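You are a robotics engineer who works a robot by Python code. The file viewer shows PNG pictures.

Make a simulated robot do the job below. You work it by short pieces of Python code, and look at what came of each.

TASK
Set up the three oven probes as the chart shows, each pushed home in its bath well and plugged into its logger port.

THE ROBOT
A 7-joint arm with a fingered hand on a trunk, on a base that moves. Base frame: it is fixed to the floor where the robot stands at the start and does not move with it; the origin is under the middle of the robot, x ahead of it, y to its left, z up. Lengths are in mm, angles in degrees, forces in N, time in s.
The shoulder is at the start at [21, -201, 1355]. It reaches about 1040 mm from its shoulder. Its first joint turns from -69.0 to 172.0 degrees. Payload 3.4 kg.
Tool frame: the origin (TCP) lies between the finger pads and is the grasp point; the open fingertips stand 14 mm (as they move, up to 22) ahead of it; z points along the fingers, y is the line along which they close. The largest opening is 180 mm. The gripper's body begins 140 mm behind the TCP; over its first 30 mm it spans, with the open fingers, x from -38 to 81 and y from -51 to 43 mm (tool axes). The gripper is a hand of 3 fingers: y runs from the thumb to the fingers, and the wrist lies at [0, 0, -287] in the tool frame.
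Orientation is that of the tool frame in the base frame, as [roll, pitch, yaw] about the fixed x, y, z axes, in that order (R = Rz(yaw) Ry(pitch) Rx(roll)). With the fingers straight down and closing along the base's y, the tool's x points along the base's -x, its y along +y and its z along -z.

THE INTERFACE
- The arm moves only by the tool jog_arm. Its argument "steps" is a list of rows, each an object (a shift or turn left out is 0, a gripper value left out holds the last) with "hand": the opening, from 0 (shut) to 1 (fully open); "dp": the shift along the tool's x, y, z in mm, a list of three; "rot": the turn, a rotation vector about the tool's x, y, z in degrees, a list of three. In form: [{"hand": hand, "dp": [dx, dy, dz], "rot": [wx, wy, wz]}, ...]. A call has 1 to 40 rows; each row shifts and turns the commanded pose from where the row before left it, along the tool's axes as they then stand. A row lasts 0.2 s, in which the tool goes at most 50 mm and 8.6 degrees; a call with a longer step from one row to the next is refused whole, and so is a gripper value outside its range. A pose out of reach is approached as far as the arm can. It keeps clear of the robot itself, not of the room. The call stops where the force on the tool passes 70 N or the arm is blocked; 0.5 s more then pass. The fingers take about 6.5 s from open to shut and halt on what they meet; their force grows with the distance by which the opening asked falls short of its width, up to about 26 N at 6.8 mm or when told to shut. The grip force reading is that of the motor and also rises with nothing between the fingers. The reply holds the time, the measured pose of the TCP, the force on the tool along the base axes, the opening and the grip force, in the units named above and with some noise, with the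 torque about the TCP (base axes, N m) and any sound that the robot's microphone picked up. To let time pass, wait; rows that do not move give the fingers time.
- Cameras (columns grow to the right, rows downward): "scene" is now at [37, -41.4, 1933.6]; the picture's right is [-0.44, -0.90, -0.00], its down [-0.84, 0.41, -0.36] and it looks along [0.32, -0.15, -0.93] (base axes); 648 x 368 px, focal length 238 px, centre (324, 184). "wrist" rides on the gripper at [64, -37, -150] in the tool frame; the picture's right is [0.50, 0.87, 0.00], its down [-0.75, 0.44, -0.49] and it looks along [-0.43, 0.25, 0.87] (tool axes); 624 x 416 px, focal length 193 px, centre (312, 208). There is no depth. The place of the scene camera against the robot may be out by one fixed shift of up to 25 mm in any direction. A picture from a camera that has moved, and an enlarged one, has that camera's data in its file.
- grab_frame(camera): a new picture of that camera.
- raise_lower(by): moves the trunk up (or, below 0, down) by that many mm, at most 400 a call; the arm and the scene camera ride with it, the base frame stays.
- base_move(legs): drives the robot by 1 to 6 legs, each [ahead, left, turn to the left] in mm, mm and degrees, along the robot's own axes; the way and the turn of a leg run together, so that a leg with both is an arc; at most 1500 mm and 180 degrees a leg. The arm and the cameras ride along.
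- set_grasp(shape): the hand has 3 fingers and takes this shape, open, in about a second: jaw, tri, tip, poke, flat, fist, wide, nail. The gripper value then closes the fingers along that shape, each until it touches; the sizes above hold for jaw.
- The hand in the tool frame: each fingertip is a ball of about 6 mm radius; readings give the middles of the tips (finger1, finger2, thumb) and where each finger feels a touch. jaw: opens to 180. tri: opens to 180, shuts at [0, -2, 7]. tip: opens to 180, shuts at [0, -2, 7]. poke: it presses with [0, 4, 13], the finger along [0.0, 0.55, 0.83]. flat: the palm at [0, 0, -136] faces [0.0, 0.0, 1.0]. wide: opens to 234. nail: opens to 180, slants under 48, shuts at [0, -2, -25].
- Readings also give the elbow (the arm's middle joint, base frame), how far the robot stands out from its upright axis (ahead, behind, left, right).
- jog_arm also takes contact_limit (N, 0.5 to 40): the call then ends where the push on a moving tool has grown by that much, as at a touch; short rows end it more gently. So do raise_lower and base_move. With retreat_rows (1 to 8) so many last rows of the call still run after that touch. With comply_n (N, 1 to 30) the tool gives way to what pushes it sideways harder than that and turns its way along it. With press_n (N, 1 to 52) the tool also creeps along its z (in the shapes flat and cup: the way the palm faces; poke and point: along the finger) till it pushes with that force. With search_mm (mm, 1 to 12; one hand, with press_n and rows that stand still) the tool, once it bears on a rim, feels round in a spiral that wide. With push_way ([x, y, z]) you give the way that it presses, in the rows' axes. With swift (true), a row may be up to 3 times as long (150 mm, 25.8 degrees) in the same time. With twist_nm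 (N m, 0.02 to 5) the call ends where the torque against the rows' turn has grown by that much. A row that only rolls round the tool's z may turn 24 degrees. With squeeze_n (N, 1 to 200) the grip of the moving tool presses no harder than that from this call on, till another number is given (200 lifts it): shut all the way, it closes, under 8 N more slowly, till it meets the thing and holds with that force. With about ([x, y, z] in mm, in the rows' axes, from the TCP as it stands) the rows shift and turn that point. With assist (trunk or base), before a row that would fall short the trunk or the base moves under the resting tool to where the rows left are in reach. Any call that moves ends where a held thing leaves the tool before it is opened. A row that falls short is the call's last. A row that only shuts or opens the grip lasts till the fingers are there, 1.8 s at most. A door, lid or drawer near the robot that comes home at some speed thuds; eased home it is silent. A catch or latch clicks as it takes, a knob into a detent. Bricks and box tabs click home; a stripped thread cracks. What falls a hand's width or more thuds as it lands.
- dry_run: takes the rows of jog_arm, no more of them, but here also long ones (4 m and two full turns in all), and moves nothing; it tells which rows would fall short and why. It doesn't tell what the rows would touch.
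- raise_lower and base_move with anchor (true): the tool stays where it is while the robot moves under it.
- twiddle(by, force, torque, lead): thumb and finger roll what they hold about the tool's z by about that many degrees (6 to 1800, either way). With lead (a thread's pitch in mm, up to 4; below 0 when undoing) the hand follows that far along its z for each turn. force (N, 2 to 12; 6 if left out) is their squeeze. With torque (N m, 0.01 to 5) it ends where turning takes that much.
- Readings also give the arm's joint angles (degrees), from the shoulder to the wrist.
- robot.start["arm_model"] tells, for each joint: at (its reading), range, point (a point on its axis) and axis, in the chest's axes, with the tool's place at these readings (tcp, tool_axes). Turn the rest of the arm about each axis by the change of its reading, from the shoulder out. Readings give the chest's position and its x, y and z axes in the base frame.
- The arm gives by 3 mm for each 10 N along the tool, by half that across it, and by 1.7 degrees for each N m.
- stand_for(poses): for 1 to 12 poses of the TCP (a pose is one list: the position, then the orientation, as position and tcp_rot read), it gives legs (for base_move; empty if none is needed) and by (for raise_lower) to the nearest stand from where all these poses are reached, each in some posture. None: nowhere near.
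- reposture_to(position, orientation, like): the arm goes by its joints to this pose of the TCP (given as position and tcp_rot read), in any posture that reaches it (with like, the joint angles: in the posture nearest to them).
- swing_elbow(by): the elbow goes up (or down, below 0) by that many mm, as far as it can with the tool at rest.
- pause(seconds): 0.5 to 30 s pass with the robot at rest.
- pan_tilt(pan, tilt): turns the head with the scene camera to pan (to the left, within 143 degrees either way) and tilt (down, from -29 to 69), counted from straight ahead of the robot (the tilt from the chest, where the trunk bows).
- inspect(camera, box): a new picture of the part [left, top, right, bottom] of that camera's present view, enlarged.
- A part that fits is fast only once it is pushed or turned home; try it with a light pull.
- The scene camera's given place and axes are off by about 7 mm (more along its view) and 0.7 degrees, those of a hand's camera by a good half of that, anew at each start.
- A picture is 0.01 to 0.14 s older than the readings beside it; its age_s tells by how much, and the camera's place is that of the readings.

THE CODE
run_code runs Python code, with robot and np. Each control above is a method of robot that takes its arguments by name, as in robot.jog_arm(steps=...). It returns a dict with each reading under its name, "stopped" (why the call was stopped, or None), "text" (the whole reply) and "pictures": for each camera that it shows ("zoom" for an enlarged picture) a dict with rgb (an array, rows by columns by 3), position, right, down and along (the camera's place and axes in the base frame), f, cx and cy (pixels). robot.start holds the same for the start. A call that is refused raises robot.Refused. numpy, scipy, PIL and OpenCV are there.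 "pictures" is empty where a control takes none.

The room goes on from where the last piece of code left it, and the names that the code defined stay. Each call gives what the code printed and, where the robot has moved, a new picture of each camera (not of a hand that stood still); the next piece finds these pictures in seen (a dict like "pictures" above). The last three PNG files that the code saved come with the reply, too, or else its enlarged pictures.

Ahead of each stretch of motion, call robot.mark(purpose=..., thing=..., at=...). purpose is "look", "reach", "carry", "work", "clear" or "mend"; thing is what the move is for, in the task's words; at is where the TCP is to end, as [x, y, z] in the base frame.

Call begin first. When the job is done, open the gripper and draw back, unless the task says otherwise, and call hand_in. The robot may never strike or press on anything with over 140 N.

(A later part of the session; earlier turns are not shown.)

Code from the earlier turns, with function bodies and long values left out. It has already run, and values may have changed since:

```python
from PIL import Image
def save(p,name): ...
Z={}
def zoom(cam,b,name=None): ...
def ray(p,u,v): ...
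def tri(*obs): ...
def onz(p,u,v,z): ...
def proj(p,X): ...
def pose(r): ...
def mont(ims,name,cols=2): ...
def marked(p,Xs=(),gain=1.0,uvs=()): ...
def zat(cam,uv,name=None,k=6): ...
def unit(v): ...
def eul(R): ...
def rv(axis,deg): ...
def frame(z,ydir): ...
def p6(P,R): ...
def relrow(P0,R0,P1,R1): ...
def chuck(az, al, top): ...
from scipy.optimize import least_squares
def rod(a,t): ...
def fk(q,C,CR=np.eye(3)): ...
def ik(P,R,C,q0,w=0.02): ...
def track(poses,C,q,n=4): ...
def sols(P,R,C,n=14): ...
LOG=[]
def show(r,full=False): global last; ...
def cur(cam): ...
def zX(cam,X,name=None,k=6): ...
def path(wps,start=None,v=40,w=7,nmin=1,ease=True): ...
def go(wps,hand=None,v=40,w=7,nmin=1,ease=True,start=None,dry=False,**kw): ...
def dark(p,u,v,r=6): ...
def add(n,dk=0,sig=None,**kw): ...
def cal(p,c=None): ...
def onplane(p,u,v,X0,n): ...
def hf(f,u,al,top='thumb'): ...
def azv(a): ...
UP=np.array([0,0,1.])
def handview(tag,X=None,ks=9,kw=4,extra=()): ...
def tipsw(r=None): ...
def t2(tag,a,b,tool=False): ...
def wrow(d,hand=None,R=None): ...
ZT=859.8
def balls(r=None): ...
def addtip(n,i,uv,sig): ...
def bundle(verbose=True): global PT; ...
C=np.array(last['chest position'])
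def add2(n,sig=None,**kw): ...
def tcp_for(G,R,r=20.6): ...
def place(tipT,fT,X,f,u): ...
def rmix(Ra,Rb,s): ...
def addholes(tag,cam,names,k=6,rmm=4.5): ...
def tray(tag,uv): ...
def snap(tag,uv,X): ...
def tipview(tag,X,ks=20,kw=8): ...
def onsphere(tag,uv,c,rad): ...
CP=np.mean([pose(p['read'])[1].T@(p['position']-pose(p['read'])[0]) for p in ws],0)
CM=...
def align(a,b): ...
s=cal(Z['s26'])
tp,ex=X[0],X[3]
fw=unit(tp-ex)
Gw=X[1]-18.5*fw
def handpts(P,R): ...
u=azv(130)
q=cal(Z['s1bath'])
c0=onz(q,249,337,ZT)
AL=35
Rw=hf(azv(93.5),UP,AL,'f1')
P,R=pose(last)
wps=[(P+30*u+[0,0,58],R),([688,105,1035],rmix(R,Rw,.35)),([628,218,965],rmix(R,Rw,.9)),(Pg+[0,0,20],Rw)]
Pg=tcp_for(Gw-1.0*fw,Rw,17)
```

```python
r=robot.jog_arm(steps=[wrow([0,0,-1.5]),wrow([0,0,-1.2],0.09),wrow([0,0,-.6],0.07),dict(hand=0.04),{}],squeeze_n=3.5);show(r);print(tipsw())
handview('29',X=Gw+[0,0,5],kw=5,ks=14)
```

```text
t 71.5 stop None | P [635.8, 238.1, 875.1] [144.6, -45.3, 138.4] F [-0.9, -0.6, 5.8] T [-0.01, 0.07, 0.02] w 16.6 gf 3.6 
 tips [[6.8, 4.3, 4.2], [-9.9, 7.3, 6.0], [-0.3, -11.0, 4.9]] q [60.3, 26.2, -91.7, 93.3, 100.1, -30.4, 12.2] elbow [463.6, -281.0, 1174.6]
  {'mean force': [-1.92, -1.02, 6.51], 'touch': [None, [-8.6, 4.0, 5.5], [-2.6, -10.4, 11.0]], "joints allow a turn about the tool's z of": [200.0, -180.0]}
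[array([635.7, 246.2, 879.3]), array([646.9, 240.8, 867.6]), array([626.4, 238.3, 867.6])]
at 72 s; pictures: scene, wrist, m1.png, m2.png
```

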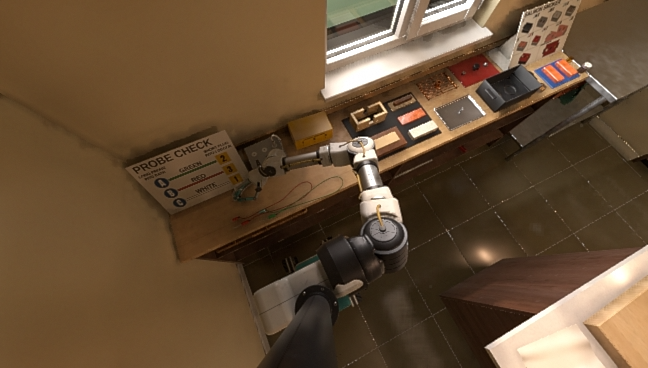

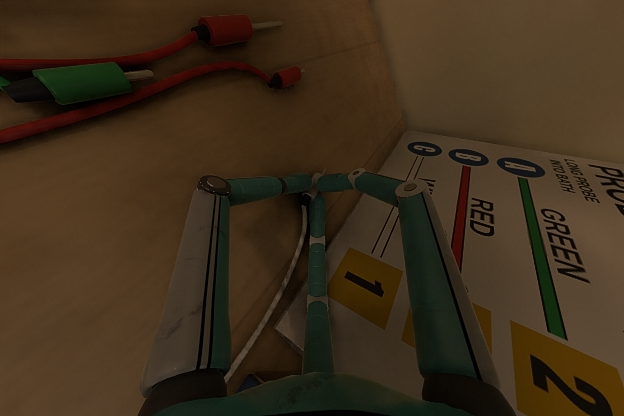

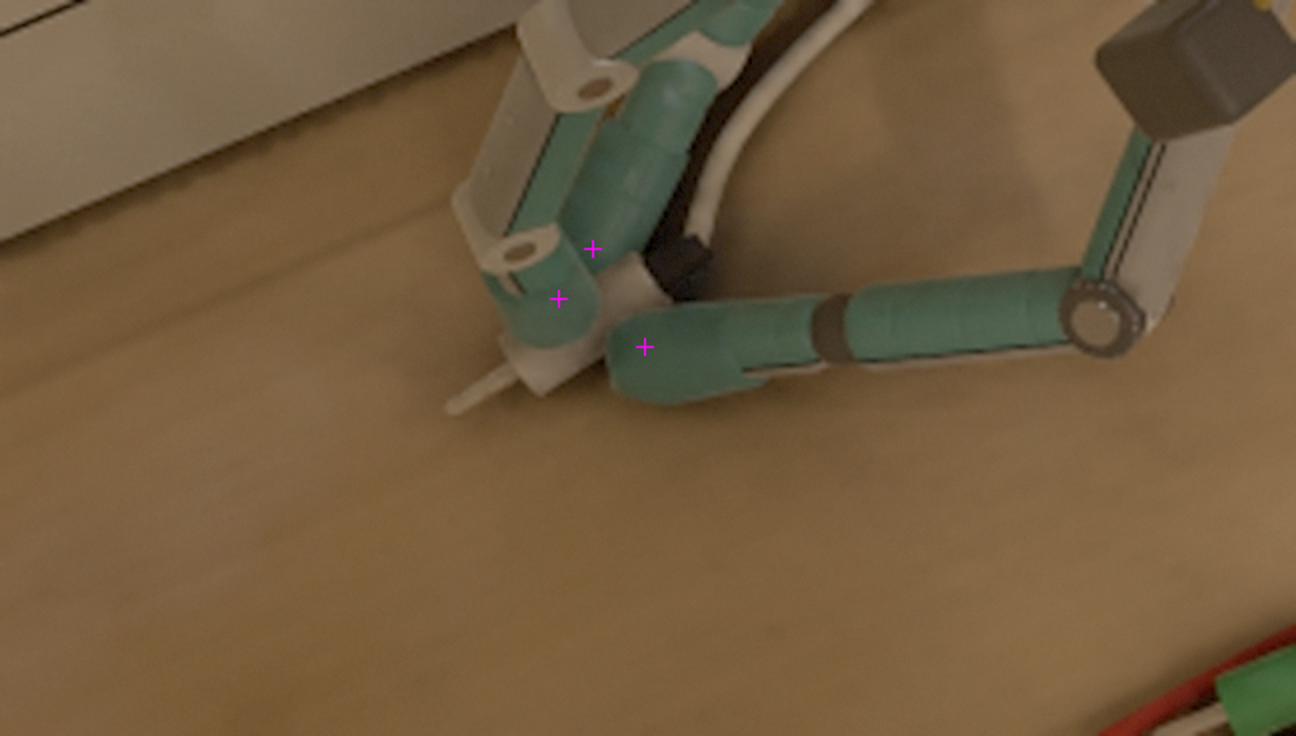

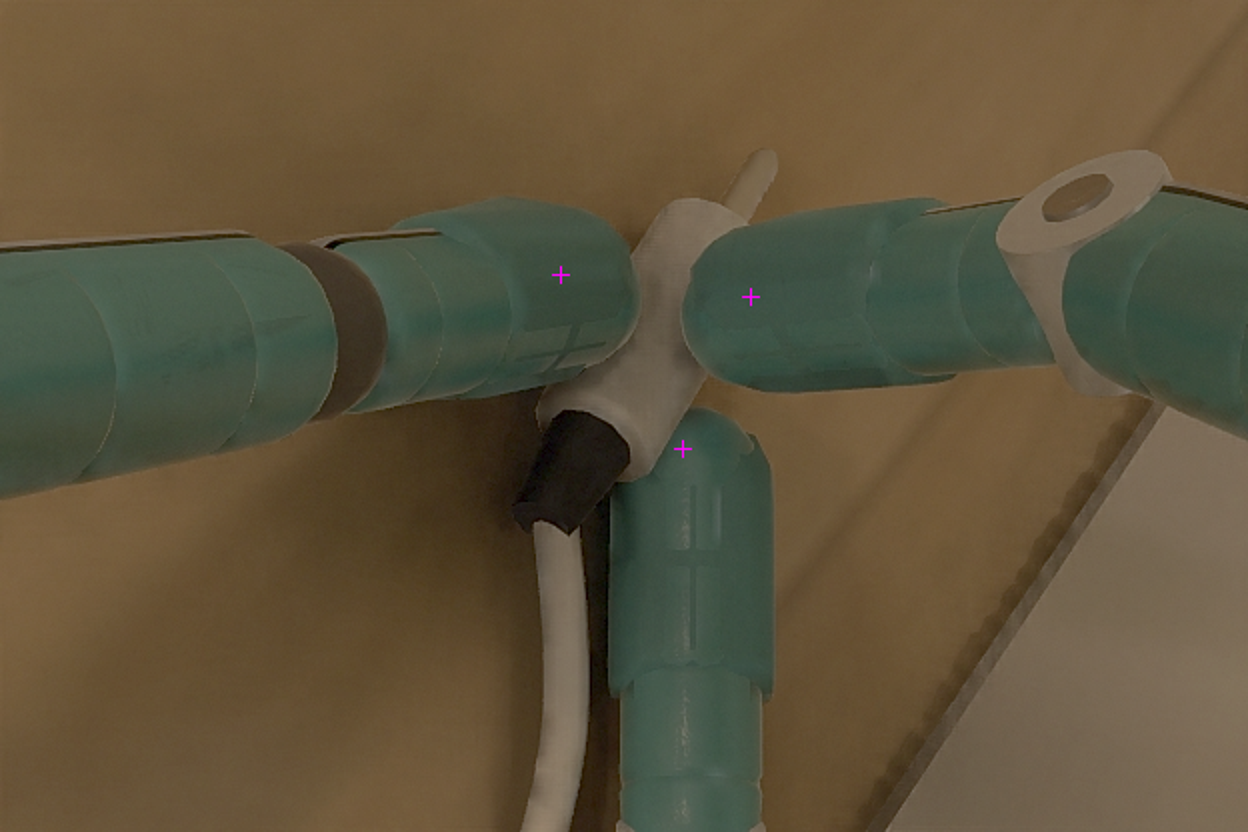

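```python
a=t2('29',(444,412),(771,150),True);b=t2('29',(702,247),(542,519),True)
P,R=pose(last)
robot.mark(purpose='carry',thing='white plug',at=[700,-148,897])
r=go([(P+[0,0,14],R),(P+[-6,-3,32],R)],v=8);print(tipsw())
handview('30',kw=5,ks=14)
```

```text
[631.8 272.8 865.8] tool [11.7  4.5 33.9] [0.6, 0.6]
[641.8 224.6 864.3] tool [-17.1  -3.8  -5.1] [1.0, 1.0]
t 73.3 stop None | P [631.7, 234.6, 903.4] [144.8, -45.0, 138.2] F [0.2, -0.2, -0.2] T [-0.01, 0.02, 0.0] w 16.0 gf 3.0 
 tips [[6.8, 4.3, 4.2], [-11.2, 5.7, 5.9], [0.3, -12.4, 5.9]] q [63.5, 28.5, -93.5, 98.6, 97.4, -29.5, 18.3] elbow [463.9, -297.2, 1193.5]
  {'touch': [None, [-8.6, 1.8, 6.7], [-3.1, -8.1, 6.8]], "joints allow a turn about the tool's z of": [200.0, -190.0]}
[array([631.6, 242.7, 907.5]), array([642.2, 236.1, 894.4]), array([620.7, 235.4, 895.1])]
at 73 s; pictures: scene, wrist, m1.png, m2.png
```

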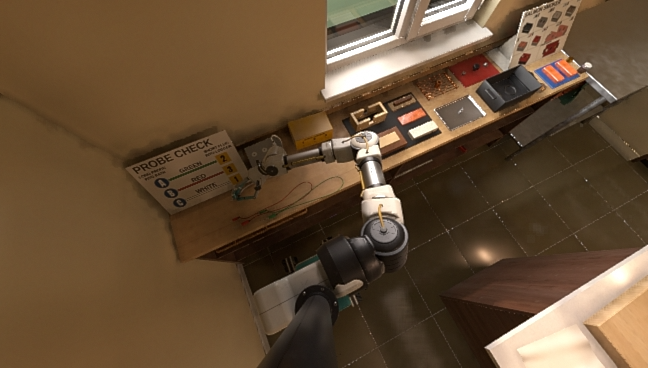

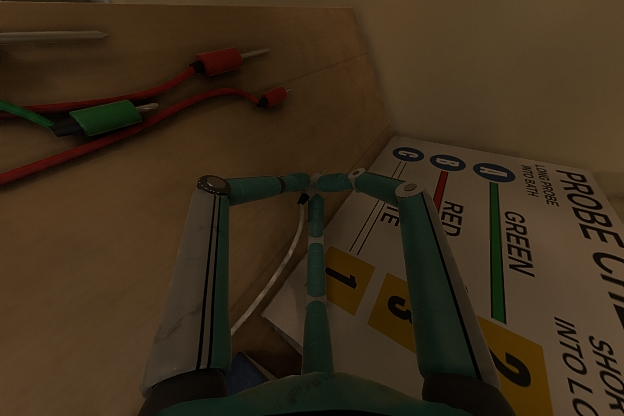

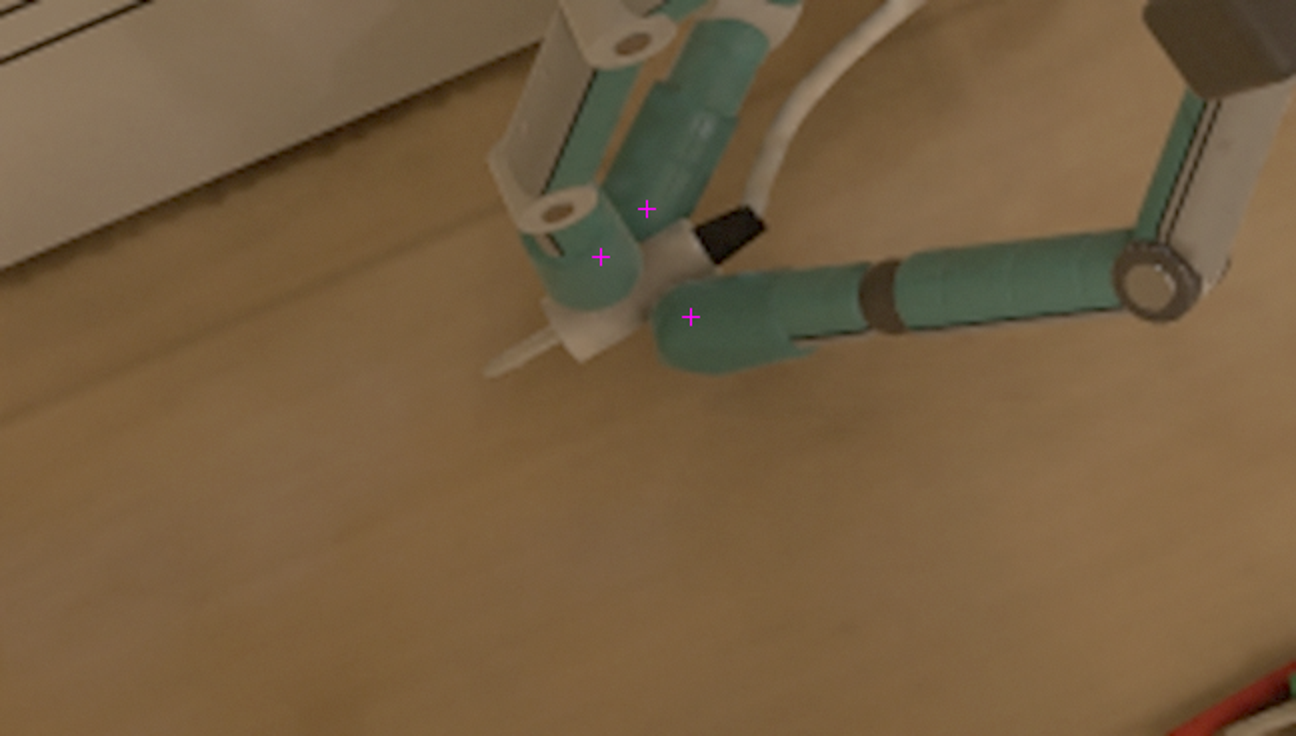

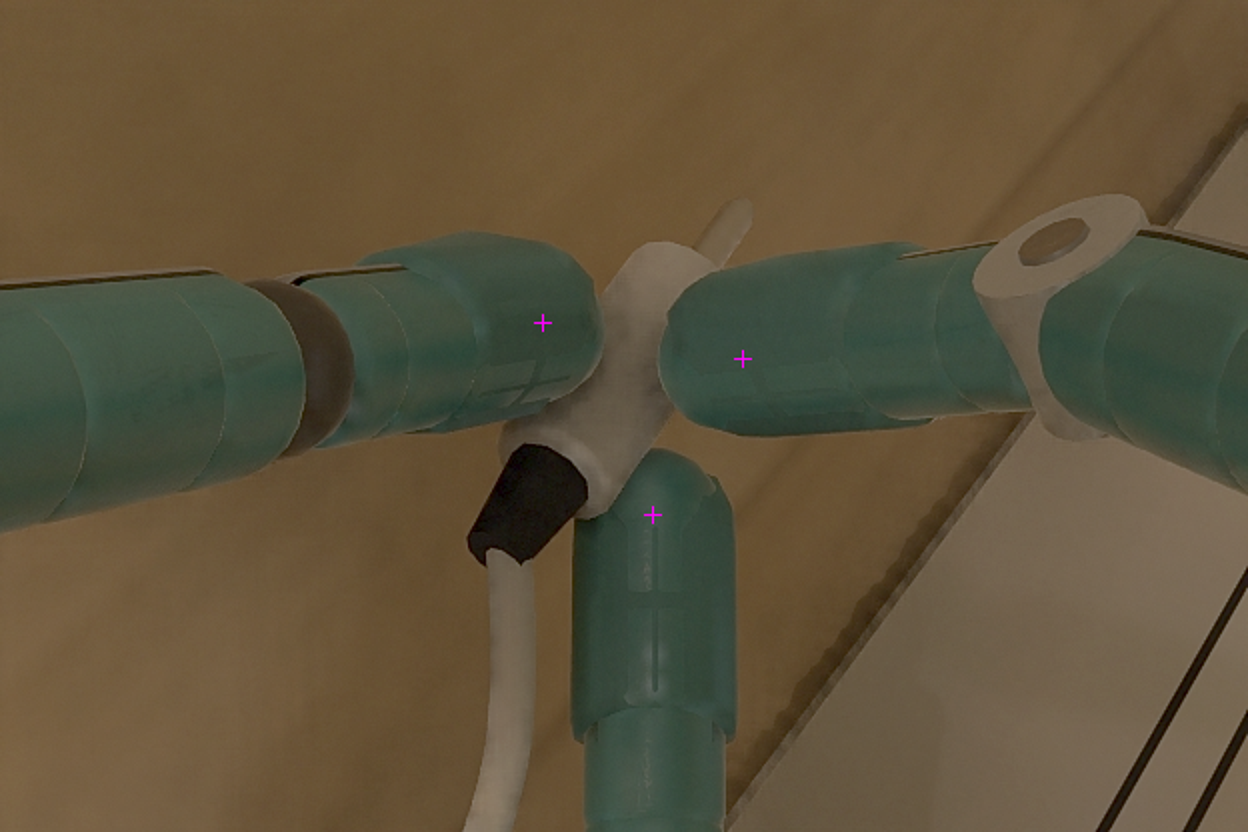

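```python
def wtool(p):
    q=dict(p);q.update(position=CP,right=CM[:,0],down=CM[:,1],along=CM[:,2],cam='wrist');return cal(q)
def tray(tag,uv): return ray(wtool(Z['w'+tag]),uv[0]/2,uv[1]/2)
def bpose(tag):
    p=Z['w'+tag];P,R=pose(p['read']);return (P+p['position']-R@CP)/2,R
def t3(tag,a,b):
    P,R=bpose(tag);s=cal(Z['s'+tag]);q=dict(s);q.update(position=R.T@(s['position']-P),right=R.T@s['right'],down=R.T@s['down'],along=R.T@s['along'])
    X,e=tri((q,a[0]/2,a[1]/2),(wtool(Z['w'+tag]),b[0]/2,b[1]/2));X=snap(tag,b,X);print('tool',X,'world',P+R@X,e);return X
a=t3('29',(444,412),(771,150));b=t3('29',(702,247),(542,519))
tpT=t3('30',(484,377),(746,200));exT=t3('30',(758,217),(497,552))
fT=unit(tpT-exT);print(np.linalg.norm(tpT-exT),fT.round(3).tolist(),unit(a-b).round(3).tolist(),(pose(last)[1]@fT).round(3).tolist())
d=PT['p3']-PT['p1'];NL=unit([-d[1],d[0],0]);print(NL.round(3).tolist())
Pc,Rc=place(tpT,fT,PT['p1']-22*NL,NL,UP);print(Pc)
P,R=pose(last)
wps=[([605,150,925],rmix(R,Rc,.15)),([600,10,930],rmix(R,Rc,.5)),([635,-115,915],rmix(R,Rc,.87)),(Pc,Rc)]
for p,r_ in wps: print(handpts(np.array(p),r_))
go(wps,dry=True,v=28,w=6)
track([('w',p,r_) for p,r_ in wps],C,np.array(last['joint angles']));
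```

```text
tool [13.2  4.1 33.5] world [631.3 272.6 866.9] [0.3, 0.3]
tool [-15.4  -4.   -5.7] world [641.4 224.4 865.7] [0.6, 0.6]
tool [12.4  4.5 34.3] world [626.9 269.3 894.1] [0.3, 0.3]
tool [-15.6  -6.1  -5.3] world [634.5 220.2 892.9] [0.4, 0.4]
49.66957843308405 [0.563, 0.213, 0.798] [0.581, 0.166, 0.797] [-0.153, 0.988, 0.024]
[0.996, -0.087, 0.0]
[ 692.2 -145.9  899.6]
{'f1pip': [600.0, 128.0, 1016.0], 'f1dip': [606.0, 158.0, 976.0], 'f2pip': [639.0, 65.0, 943.0], 'f2dip': [637.0, 110.0, 920.0], 'thpip': [538.0, 87.0, 943.0], 'thdip': [559.0, 127.0, 920.0], 'cam': [519.0, 58.0, 1048.0], 'palm': [579.0, 31.0, 1013.0], 'wrist': [554.0, -77.0, 1093.0]}
{'f1pip': [582.0, -2.0, 1021.0], 'f1dip': [606.0, 17.0, 981.0], 'f2pip': [577.0, -78.0, 951.0], 'f2dip': [602.0, -41.0, 927.0], 'thpip': [509.0, -1.0, 947.0], 'thdip': [550.0, 19.0, 924.0], 'cam': [476.0, -9.0, 1053.0], 'palm': [508.0, -67.0, 1020.0], 'wrist': [424.0, -138.0, 1102.0]}
{'f1pip': [613.0, -110.0, 1006.0], 'f1dip': [644.0, -111.0, 966.0], 'f2pip': [562.0, -169.0, 937.0], 'f2dip': [605.0, -157.0, 913.0], 'thpip': [557.0, -66.0, 931.0], 'thdip': [601.0, -77.0, 908.0], 'cam': [525.0, -49.0, 1036.0], 'palm': [514.0, -116.0, 1004.0], 'wrist': [404.0, -116.0, 1086.0]}
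{'f1pip': [671.0, -135.0, 990.0], 'f1dip': [701.0, -144.0, 950.0], 'f2pip': [608.0, -182.0, 922.0], 'f2dip': [653.0, -179.0, 898.0], 'thpip': [627.0, -80.0, 914.0], 'thdip': [668.0, -101.0, 892.0], 'cam': [600.0, -55.0, 1019.0], 'palm': [574.0, -117.0, 988.0], 'wrist': [467.0, -91.0, 1069.0]}
21 every row is in reach
fingertips at the last pose, as now bent (base frame): [[701.0, -148.0, 902.0], [691.0, -158.0, 890.0], [695.0, -137.0, 889.0]]
w [ 50.3  45.4 -87.6 118.7  56.3 -26.8  55.7] 0.1 0.2 elbow [ 379.4 -390.5 1172.7]
w [  8.8  52.9 -57.5 131.5   2.4 -41.4  98.3] 0.1 0.2 elbow [ 208.9 -430.3 1110.8]
w [ -4.5  40.1 -44.3 127.  -22.4 -64.1 120. ] 0.0 0.1 elbow [ 151.7 -370.8 1048.8]
w [  2.4  30.7 -42.6 115.8 -24.8 -71.1 123.5] 0.0 0.0 elbow [ 191.4 -317.7 1017.3]
at 73 s; pictures: scene, wrist
```

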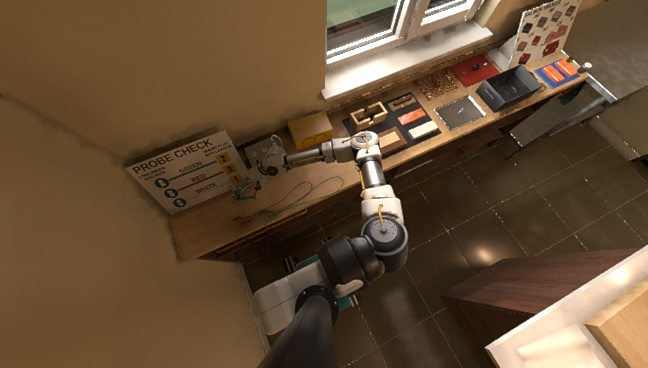

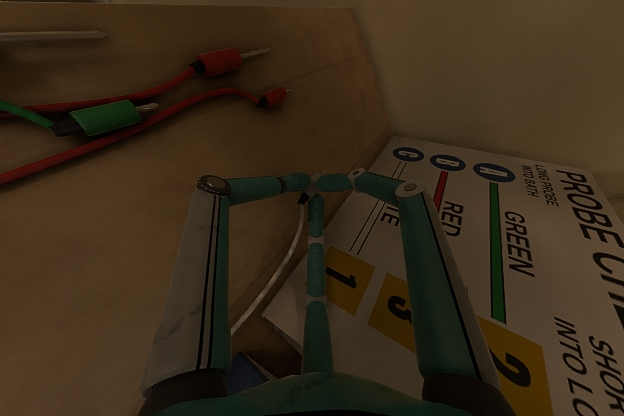

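```python
Pc,Rc=place(tpT,fT,PT['p1']-14*NL,NL,UP);wps[-1]=(Pc,Rc)
robot.mark(purpose='carry',thing='white plug',at=[float(x) for x in Pc])
r=go(wps,v=26,w=5.5)
P,R=pose(last)
handview('31',X=P+R@(tpT-15*fT),ks=14,kw=5,extra=[P+R@tpT,P+R@exT,PT['p1']])
```

```text
t 78.1 stop None | P [699.6, -146.4, 899.0] [142.1, -41.1, 36.5] F [0.6, -0.6, -0.2] T [0.02, 0.02, -0.01] w 16.1 gf 3.2 
 tips [[6.8, 4.3, 4.2], [-9.9, 6.7, 6.1], [0.3, -12.4, 5.9]] q [8.3, 34.9, -49.0, 115.5, -22.2, -73.4, 128.5] elbow [218.8, -342.2, 1030.8]
  {'touch': [None, [-8.9, 2.3, 5.6], [-2.9, -8.2, 6.6]], "joints allow a turn about the tool's z of": [90.0, -360.0]}
at 78 s; pictures: scene, wrist, m1.png, m2.png
```

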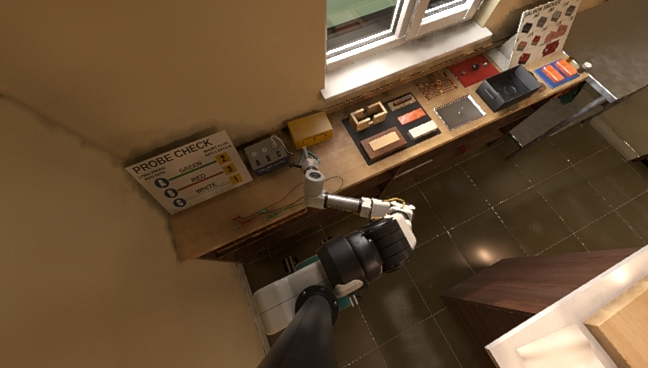

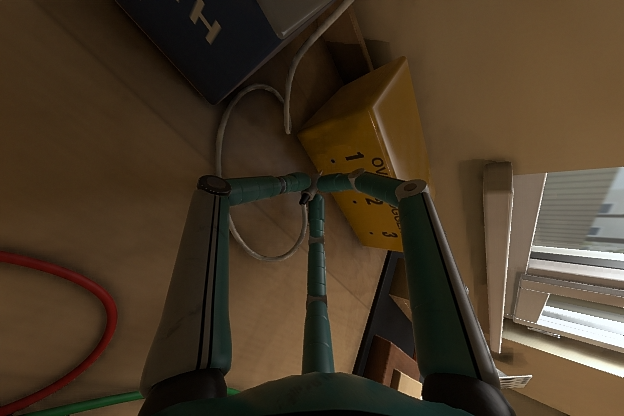

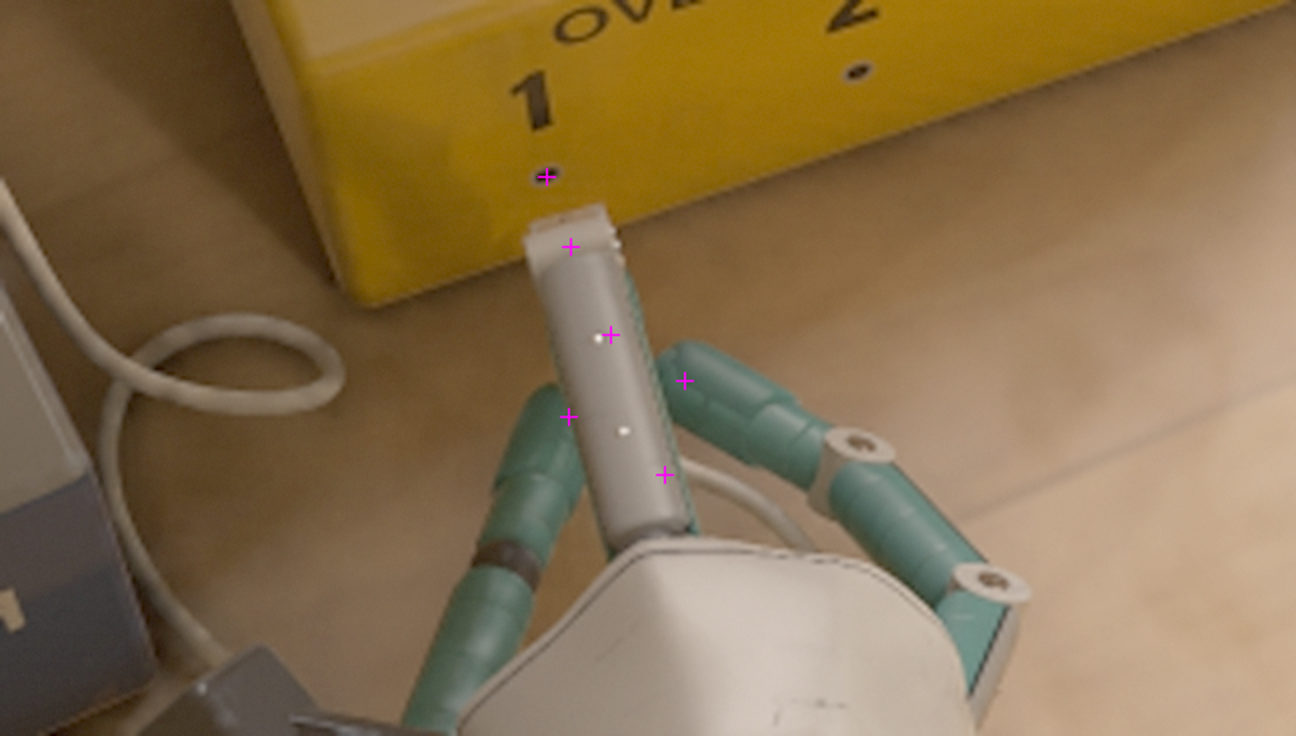

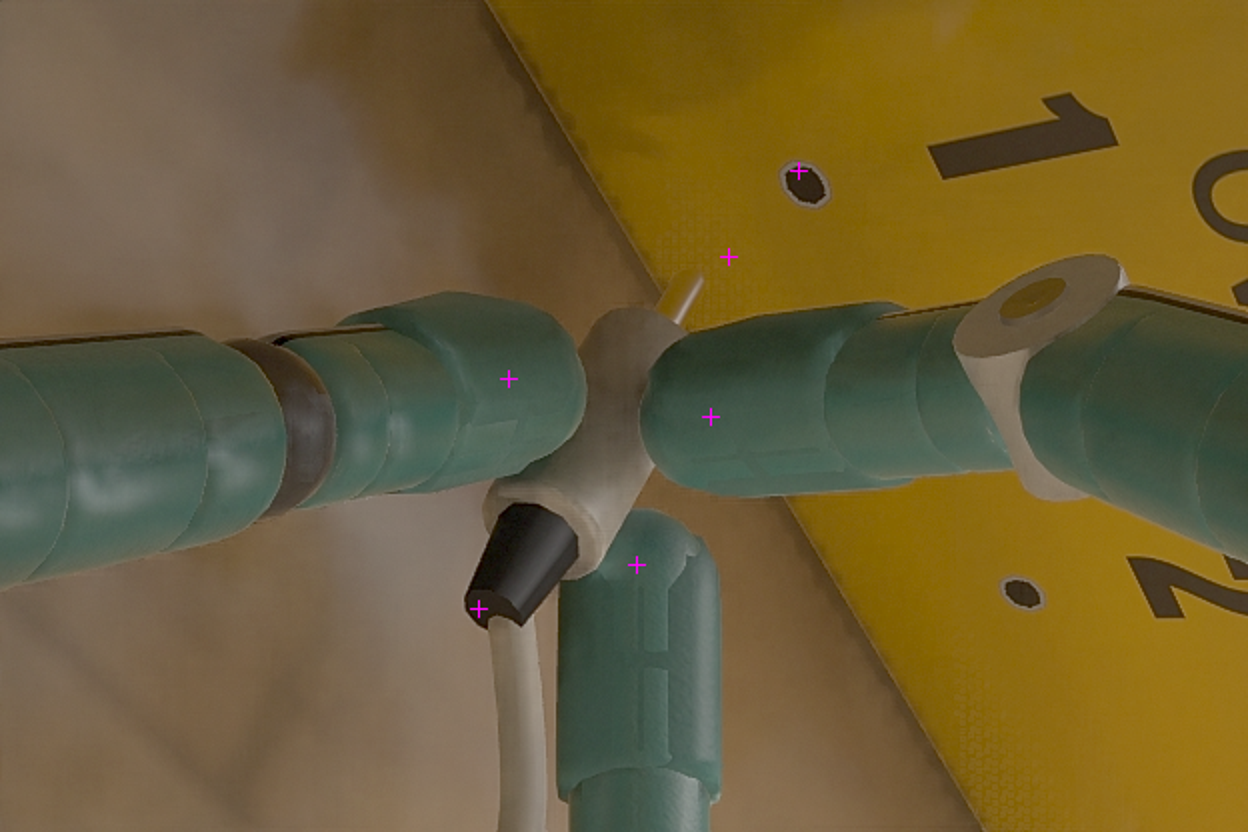

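```python
def gripc(tpT,fT,r=None):
    t=(r or last)['touch'];m=(np.array(t[1])+np.array(t[2]))/2;return tpT+fT*((m-tpT)@fT)
def fitpose(tag,uvt,uve,GT,dt,L,f0,sg=0.6):
    w=wtool(Z['w'+tag]);k=180/w['f']
    def f(x):
        g=x[:3];d=unit(x[3:6]);res=[(g-GT)/sg,[np.linalg.norm(x[3:6])-1]]
        if uvt is not None: res.append((proj(w,g+dt*d)-np.array(uvt)/2)*k/.25)
        if uve is not None: res.append((proj(w,g-(L-dt)*d)-np.array(uve)/2)*k/.35)
        return np.concatenate(res)
    s=least_squares(f,np.r_[GT,f0]);d=unit(s.x[3:]);print('res',s.fun);return s.x[:3]+dt*d,d
GT=gripc(tpT,fT,Z['w30']['read']);dt=np.linalg.norm(tpT-GT);print(GT,dt)
tpT,fT=fitpose('31',(698,271),(496,611),GT,dt,49.6,fT)
def holeT(tag,uv,X,n):
    P,R=bpose(tag);o,d=tray(tag,uv);o=P+R@o;d=R@d;H=o+d*((X-o)@n)/(d@n);return R.T@(H-P)
P,R=bpose('31');hT=holeT('31',(805,184),PT['p1'],NL)
print(tpT,fT.round(3).tolist(),(R@fT).round(3).tolist(),'hole',P+R@hT,PT['p1'],'tip-hole',R@(tpT-hT))
print(P+R@holeT('31',(1022,593),PT['p2'],NL),PT['p2']);t3('31',(546,176),(805,184));t3('31',(857,72),(1022,593));
```

```text
[-6.7 -2.8  7.3] 33.88573008092548
res [-0.   0.4 -0.1  0.  -0.  -0.  -0.1 -0.1]
[ 9.3  3.  36.5] [0.475, 0.163, 0.865] [0.988, -0.09, -0.127] hole [ 749.  -154.1  889.6] [ 749.1 -152.7  889.6] tip-hole [-14.7   2.3  -5.2]
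[ 743.7 -213.8  889.7] [ 743.9 -212.6  889.6]
tool [21.   9.1 43.4] world [ 747.6 -153.2  890.9] [0.6, 0.6]
tool [-8.6 60.1 50.3] world [ 742.4 -212.3  890.9] [0.6, 0.6]
at 78 s; pictures: none, as the robot has not moved
```

```python
H=P+R@hT
Pc,Rc=place(tpT,fT,H-3*NL,NL,UP)
r=go([(Pc,Rc)],v=6,w=3,start=(P,R))
P,R=pose(last)
def wview(tag,XT,k=6,marks=()):
    w=cur('wrist');w['cam']='wrist';p=zat('wrist',proj(wtool(w),XT),None,k);p['cam']='wrist';p['read']={a:b for a,b in last.items() if a!='pictures'};Z['w'+tag]=p
    im=marked(p,[],1.7,[proj(wtool(p),m) for m in marks]);im.resize((1248,832),Image.BICUBIC).save('m2.png');print('pred',[(2*proj(wtool(p),m)) for m in marks])
wview('32',tpT-18*fT,6,[tpT,tpT-49.6*fT])
```

```text
t 79.4 stop None | P [709.9, -149.3, 899.2] [135.3, -46.9, 41.2] F [-0.4, -0.3, 0.0] T [-0.01, -0.03, 0.02] w 16.1 gf 2.5 
 tips [[6.8, 4.3, 4.2], [-9.9, 6.7, 6.1], [0.3, -12.4, 5.9]] q [5.7, 34.5, -48.7, 110.9, -32.9, -66.1, 135.3] elbow [203.8, -339.7, 1029.6]
  {'touch': [None, [-9.2, 2.0, 6.0], [-2.6, -7.5, 6.7]], "joints allow a turn about the tool's z of": [90.0, -360.0]}
pred [array([702.9, 282.7]), array([460.4, 690. ])]
at 79 s; pictures: scene, wrist, m2.png
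```

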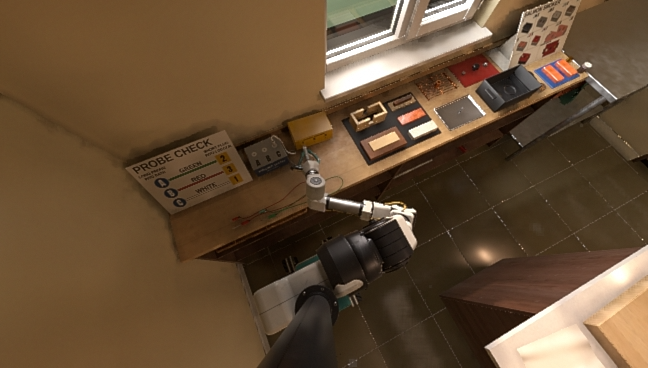

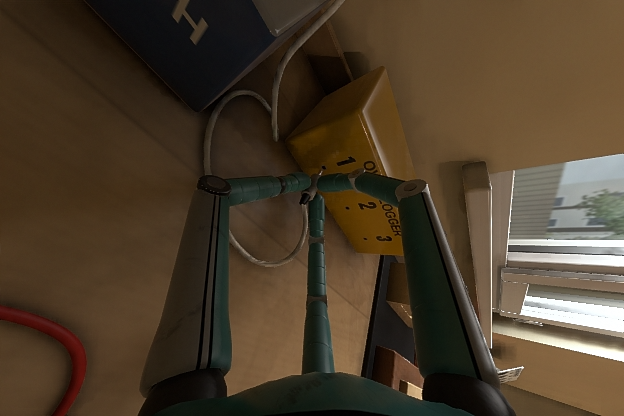

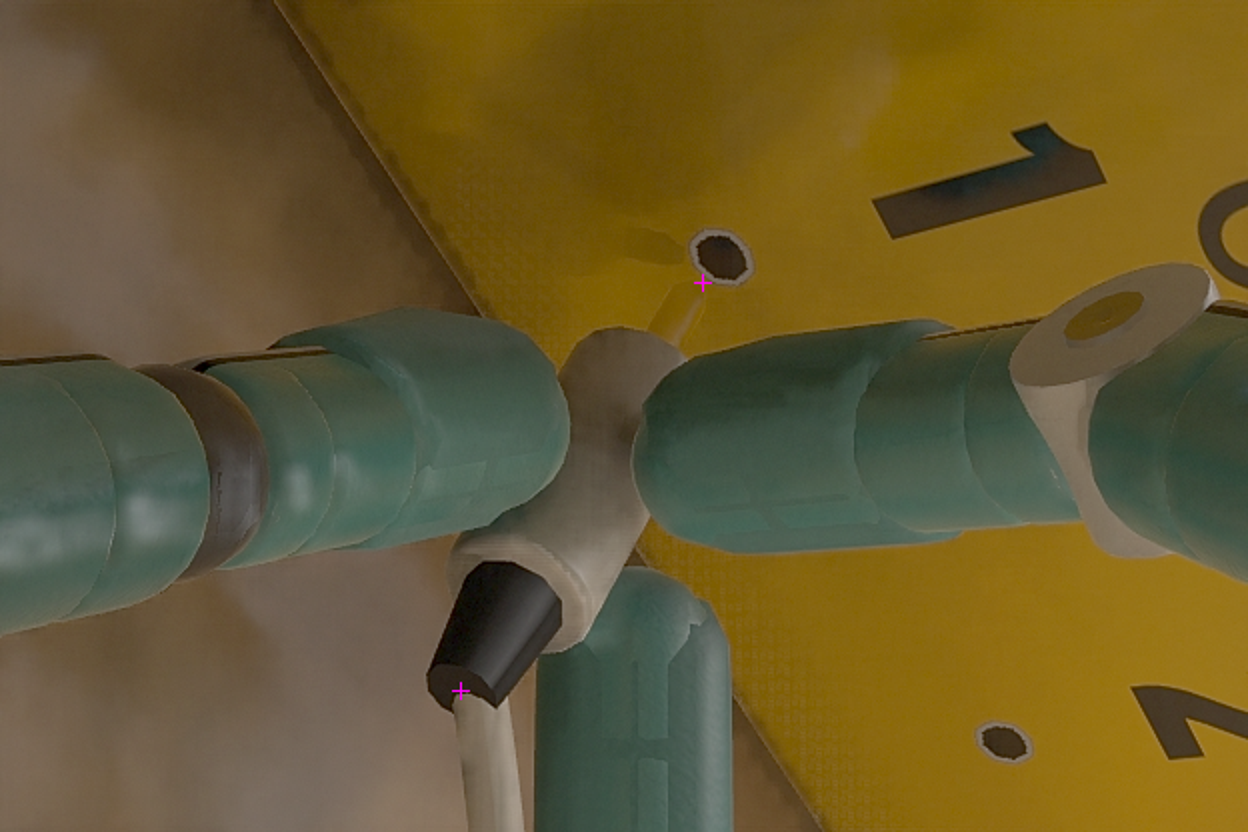

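```python
tpT,fT=fitpose('32',(697,283),(461,689),GT,dt,49.6,fT)
P,R=bpose('32');hT=holeT('32',(721,257),PT['p1']-.5*NL,NL);e=R@(tpT-hT);print('tip-hole',e,e@NL,(R@fT).round(3).tolist())
lat=e-NL*(e@NL)
robot.mark(purpose='work',thing='white plug into port 1',at=[float(x) for x in P-e+13.5*NL])
rows=[wrow(-lat+1*NL)]+[wrow(NL*(-(e@NL)-1+9)/6)]*6
r=robot.jog_arm(steps=rows,contact_limit=2.5);show(r)
print('advance',(pose(last)[0]-P)@NL+e@NL)
wview('33',tpT-18*fT,6,[tpT,tpT-49.6*fT])
```

```text
res [-0.   0.1 -0.  -0.  -0.  -0.  -0.  -0. ]
tip-hole [-2.3 -0.4 -1.9] -2.208417803539175 [0.996, -0.09, -0.009]
t 81.2 stop None | P [720.7, -150.1, 900.0] [135.2, -46.8, 41.2] F [-2.1, 1.1, 0.2] T [0.06, -0.03, 0.01] w 15.9 gf 3.3 
 tips [[6.8, 4.3, 4.2], [-9.9, 6.7, 6.1], [0.3, -12.4, 5.9]] q [6.9, 33.9, -48.4, 109.8, -31.9, -65.7, 134.5] elbow [211.9, -333.5, 1027.0]
  {'touch': [None, [-8.9, 1.9, 5.7], [-2.5, -7.6, 6.5]], "joints allow a turn about the tool's z of": [90.0, -360.0]}
advance 8.54590120224156
pred [array([700.7, 283.5]), array([464.3, 689.7])]
at 81 s; pictures: scene, wrist, m2.png
```

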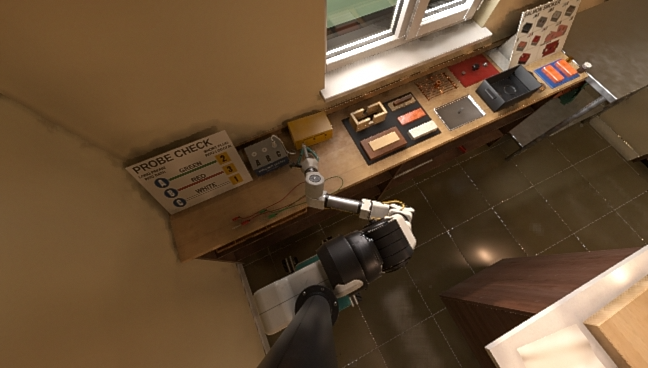

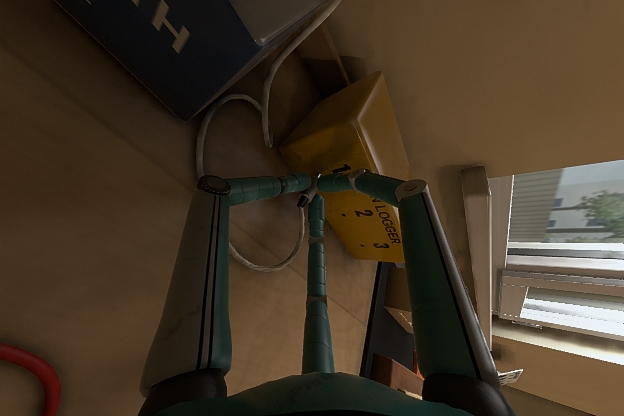

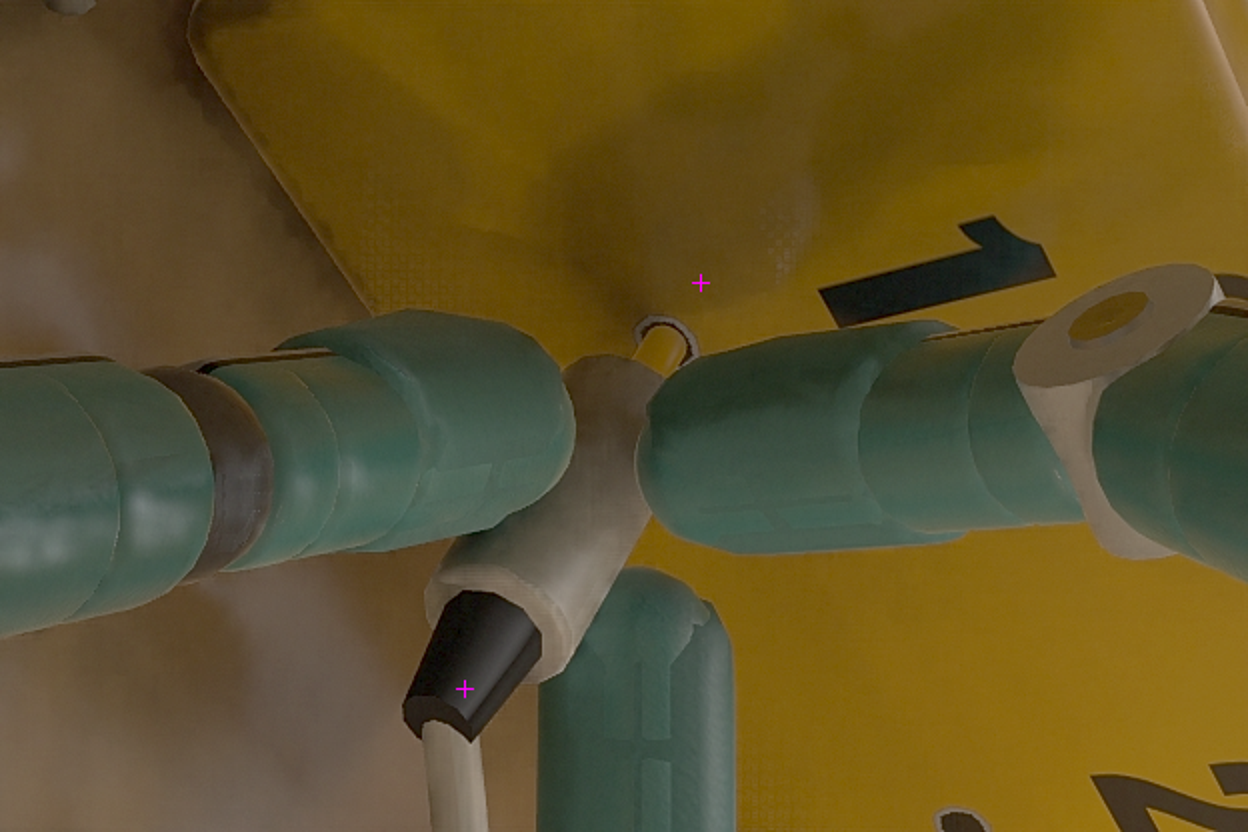

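```python
r=robot.jog_arm(steps=[dict(hand=0.02),{}],squeeze_n=7.5);show(r)
wview('34',tpT-18*fT,6,[tpT,tpT-49.6*fT])
```

```text
t 82.2 stop None | P [720.8, -150.2, 900.0] [135.2, -46.8, 41.2] F [-1.8, -0.2, -0.1] T [-0.02, 0.05, 0.02] w 14.6 gf 5.5 
 tips [[3.5, 1.8, 4.7], [-9.3, 6.1, 7.0], [-0.1, -10.4, 6.1]] q [6.9, 33.9, -48.4, 109.8, -31.9, -65.7, 134.5] elbow [211.9, -333.5, 1027.0]
  {'mean force': [-1.85, 0.46, 0.19], 'touch': [[-1.1, -0.1, 6.5], [-8.3, 2.2, 5.8], [-2.6, -8.3, 5.6]], "joints allow a turn about the tool's z of": [90.0, -360.0]}
pred [array([700.7, 283.5]), array([464.3, 689.7])]
at 82 s; pictures: scene, wrist, m2.png
```

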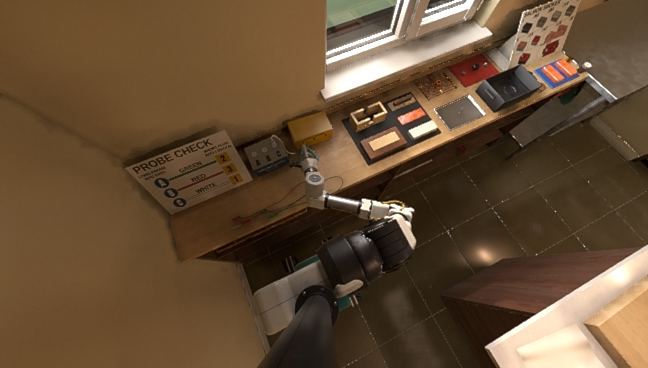

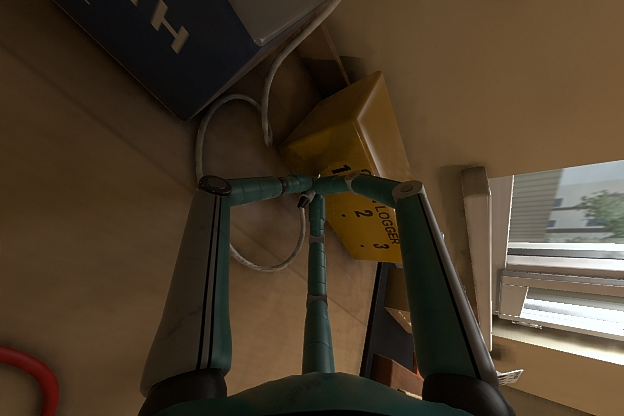

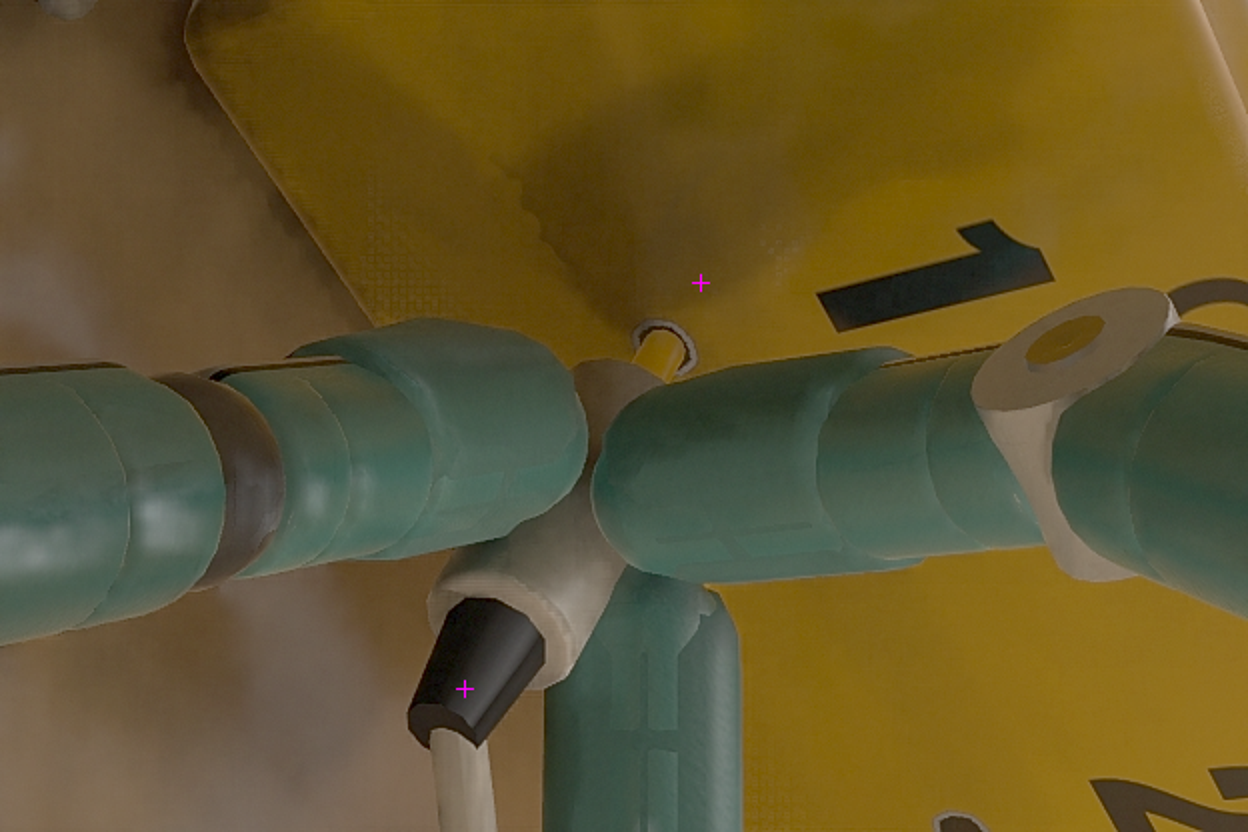

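```python
r=robot.jog_arm(steps=[wrow(NL*1.2)]*3+[{}],contact_limit=4);show(r)
wview('35',tpT-18*fT,6,[tpT,tpT-49.6*fT])
```

```text
t 83.2 stop None | P [724.0, -149.4, 900.9] [135.3, -46.8, 41.2] F [-2.1, 0.0, 1.4] T [-0.01, 0.02, -0.01] w 13.7 gf 7.6 
 tips [[2.7, 0.4, 4.5], [-9.3, 6.1, 7.0], [-0.1, -10.4, 6.1]] q [7.8, 34.2, -49.0, 109.7, -31.3, -66.0, 134.8] elbow [214.3, -336.5, 1028.8]
  {'touch': [[-0.9, -0.4, 5.6], [-7.9, 2.0, 5.4], [-2.4, -7.6, 6.9]], "joints allow a turn about the tool's z of": [90.0, -360.0]}
pred [array([700.7, 283.5]), array([464.3, 689.7])]
at 83 s; pictures: scene, wrist, m2.png
```

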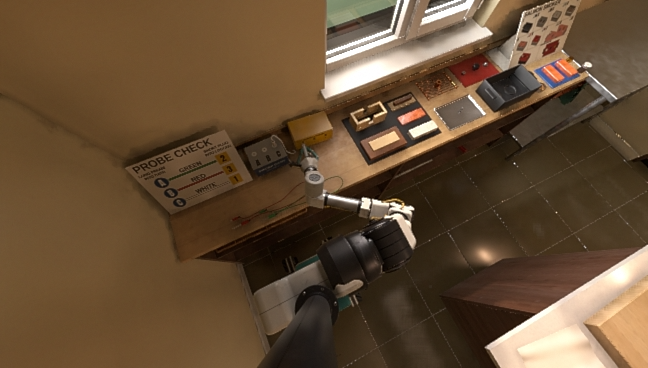

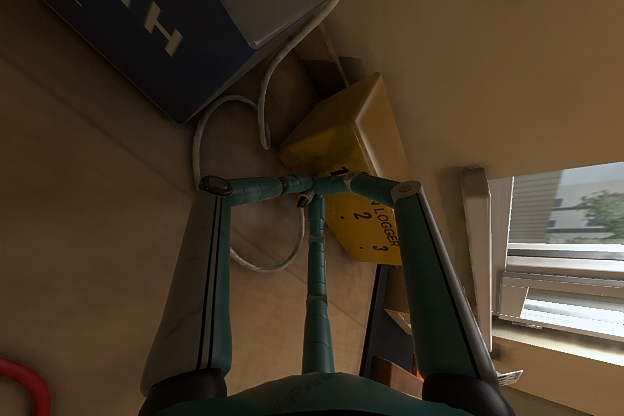

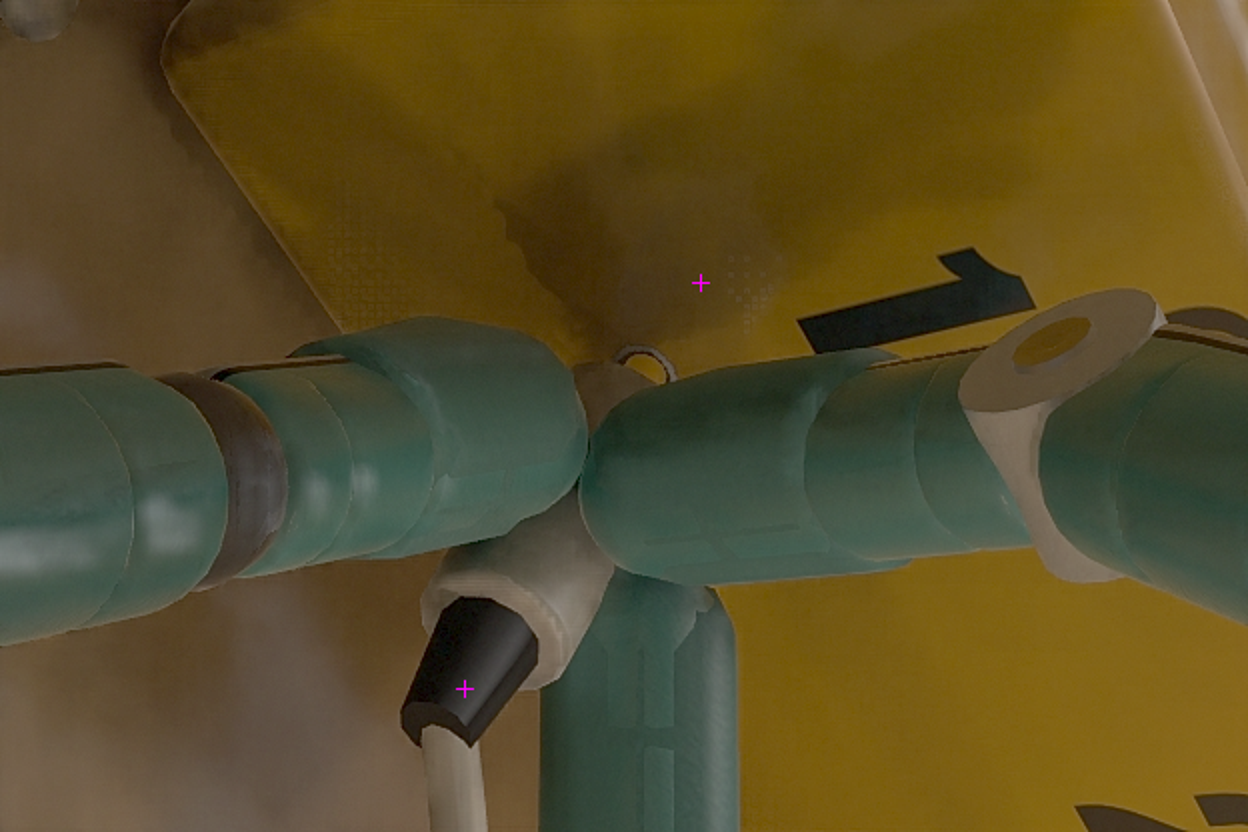

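```python
r=robot.jog_arm(steps=[wrow(NL*1.5)]*5+[{}],contact_limit=6);show(r)
wview('36',tpT-18*fT,6,[tpT,tpT-49.6*fT])
```

```text
t 84.9 stop None | P [731.8, -149.7, 902.1] [135.0, -46.7, 41.3] F [-3.7, 0.5, 1.9] T [-0.01, 0.03, -0.02] w 12.3 gf 7.7 
 tips [[1.1, 1.3, 4.0], [-6.6, 6.6, 6.9], [-0.1, -7.7, 4.7]] q [8.6, 33.8, -48.7, 108.7, -30.7, -65.6, 134.3] elbow [220.7, -335.5, 1027.4]
  {'touch': [None, None, [-1.5, -5.6, 6.3]], "joints allow a turn about the tool's z of": [90.0, -360.0]}
pred [array([700.7, 283.5]), array([464.3, 689.7])]
at 85 s; pictures: scene, wrist, m2.png
```

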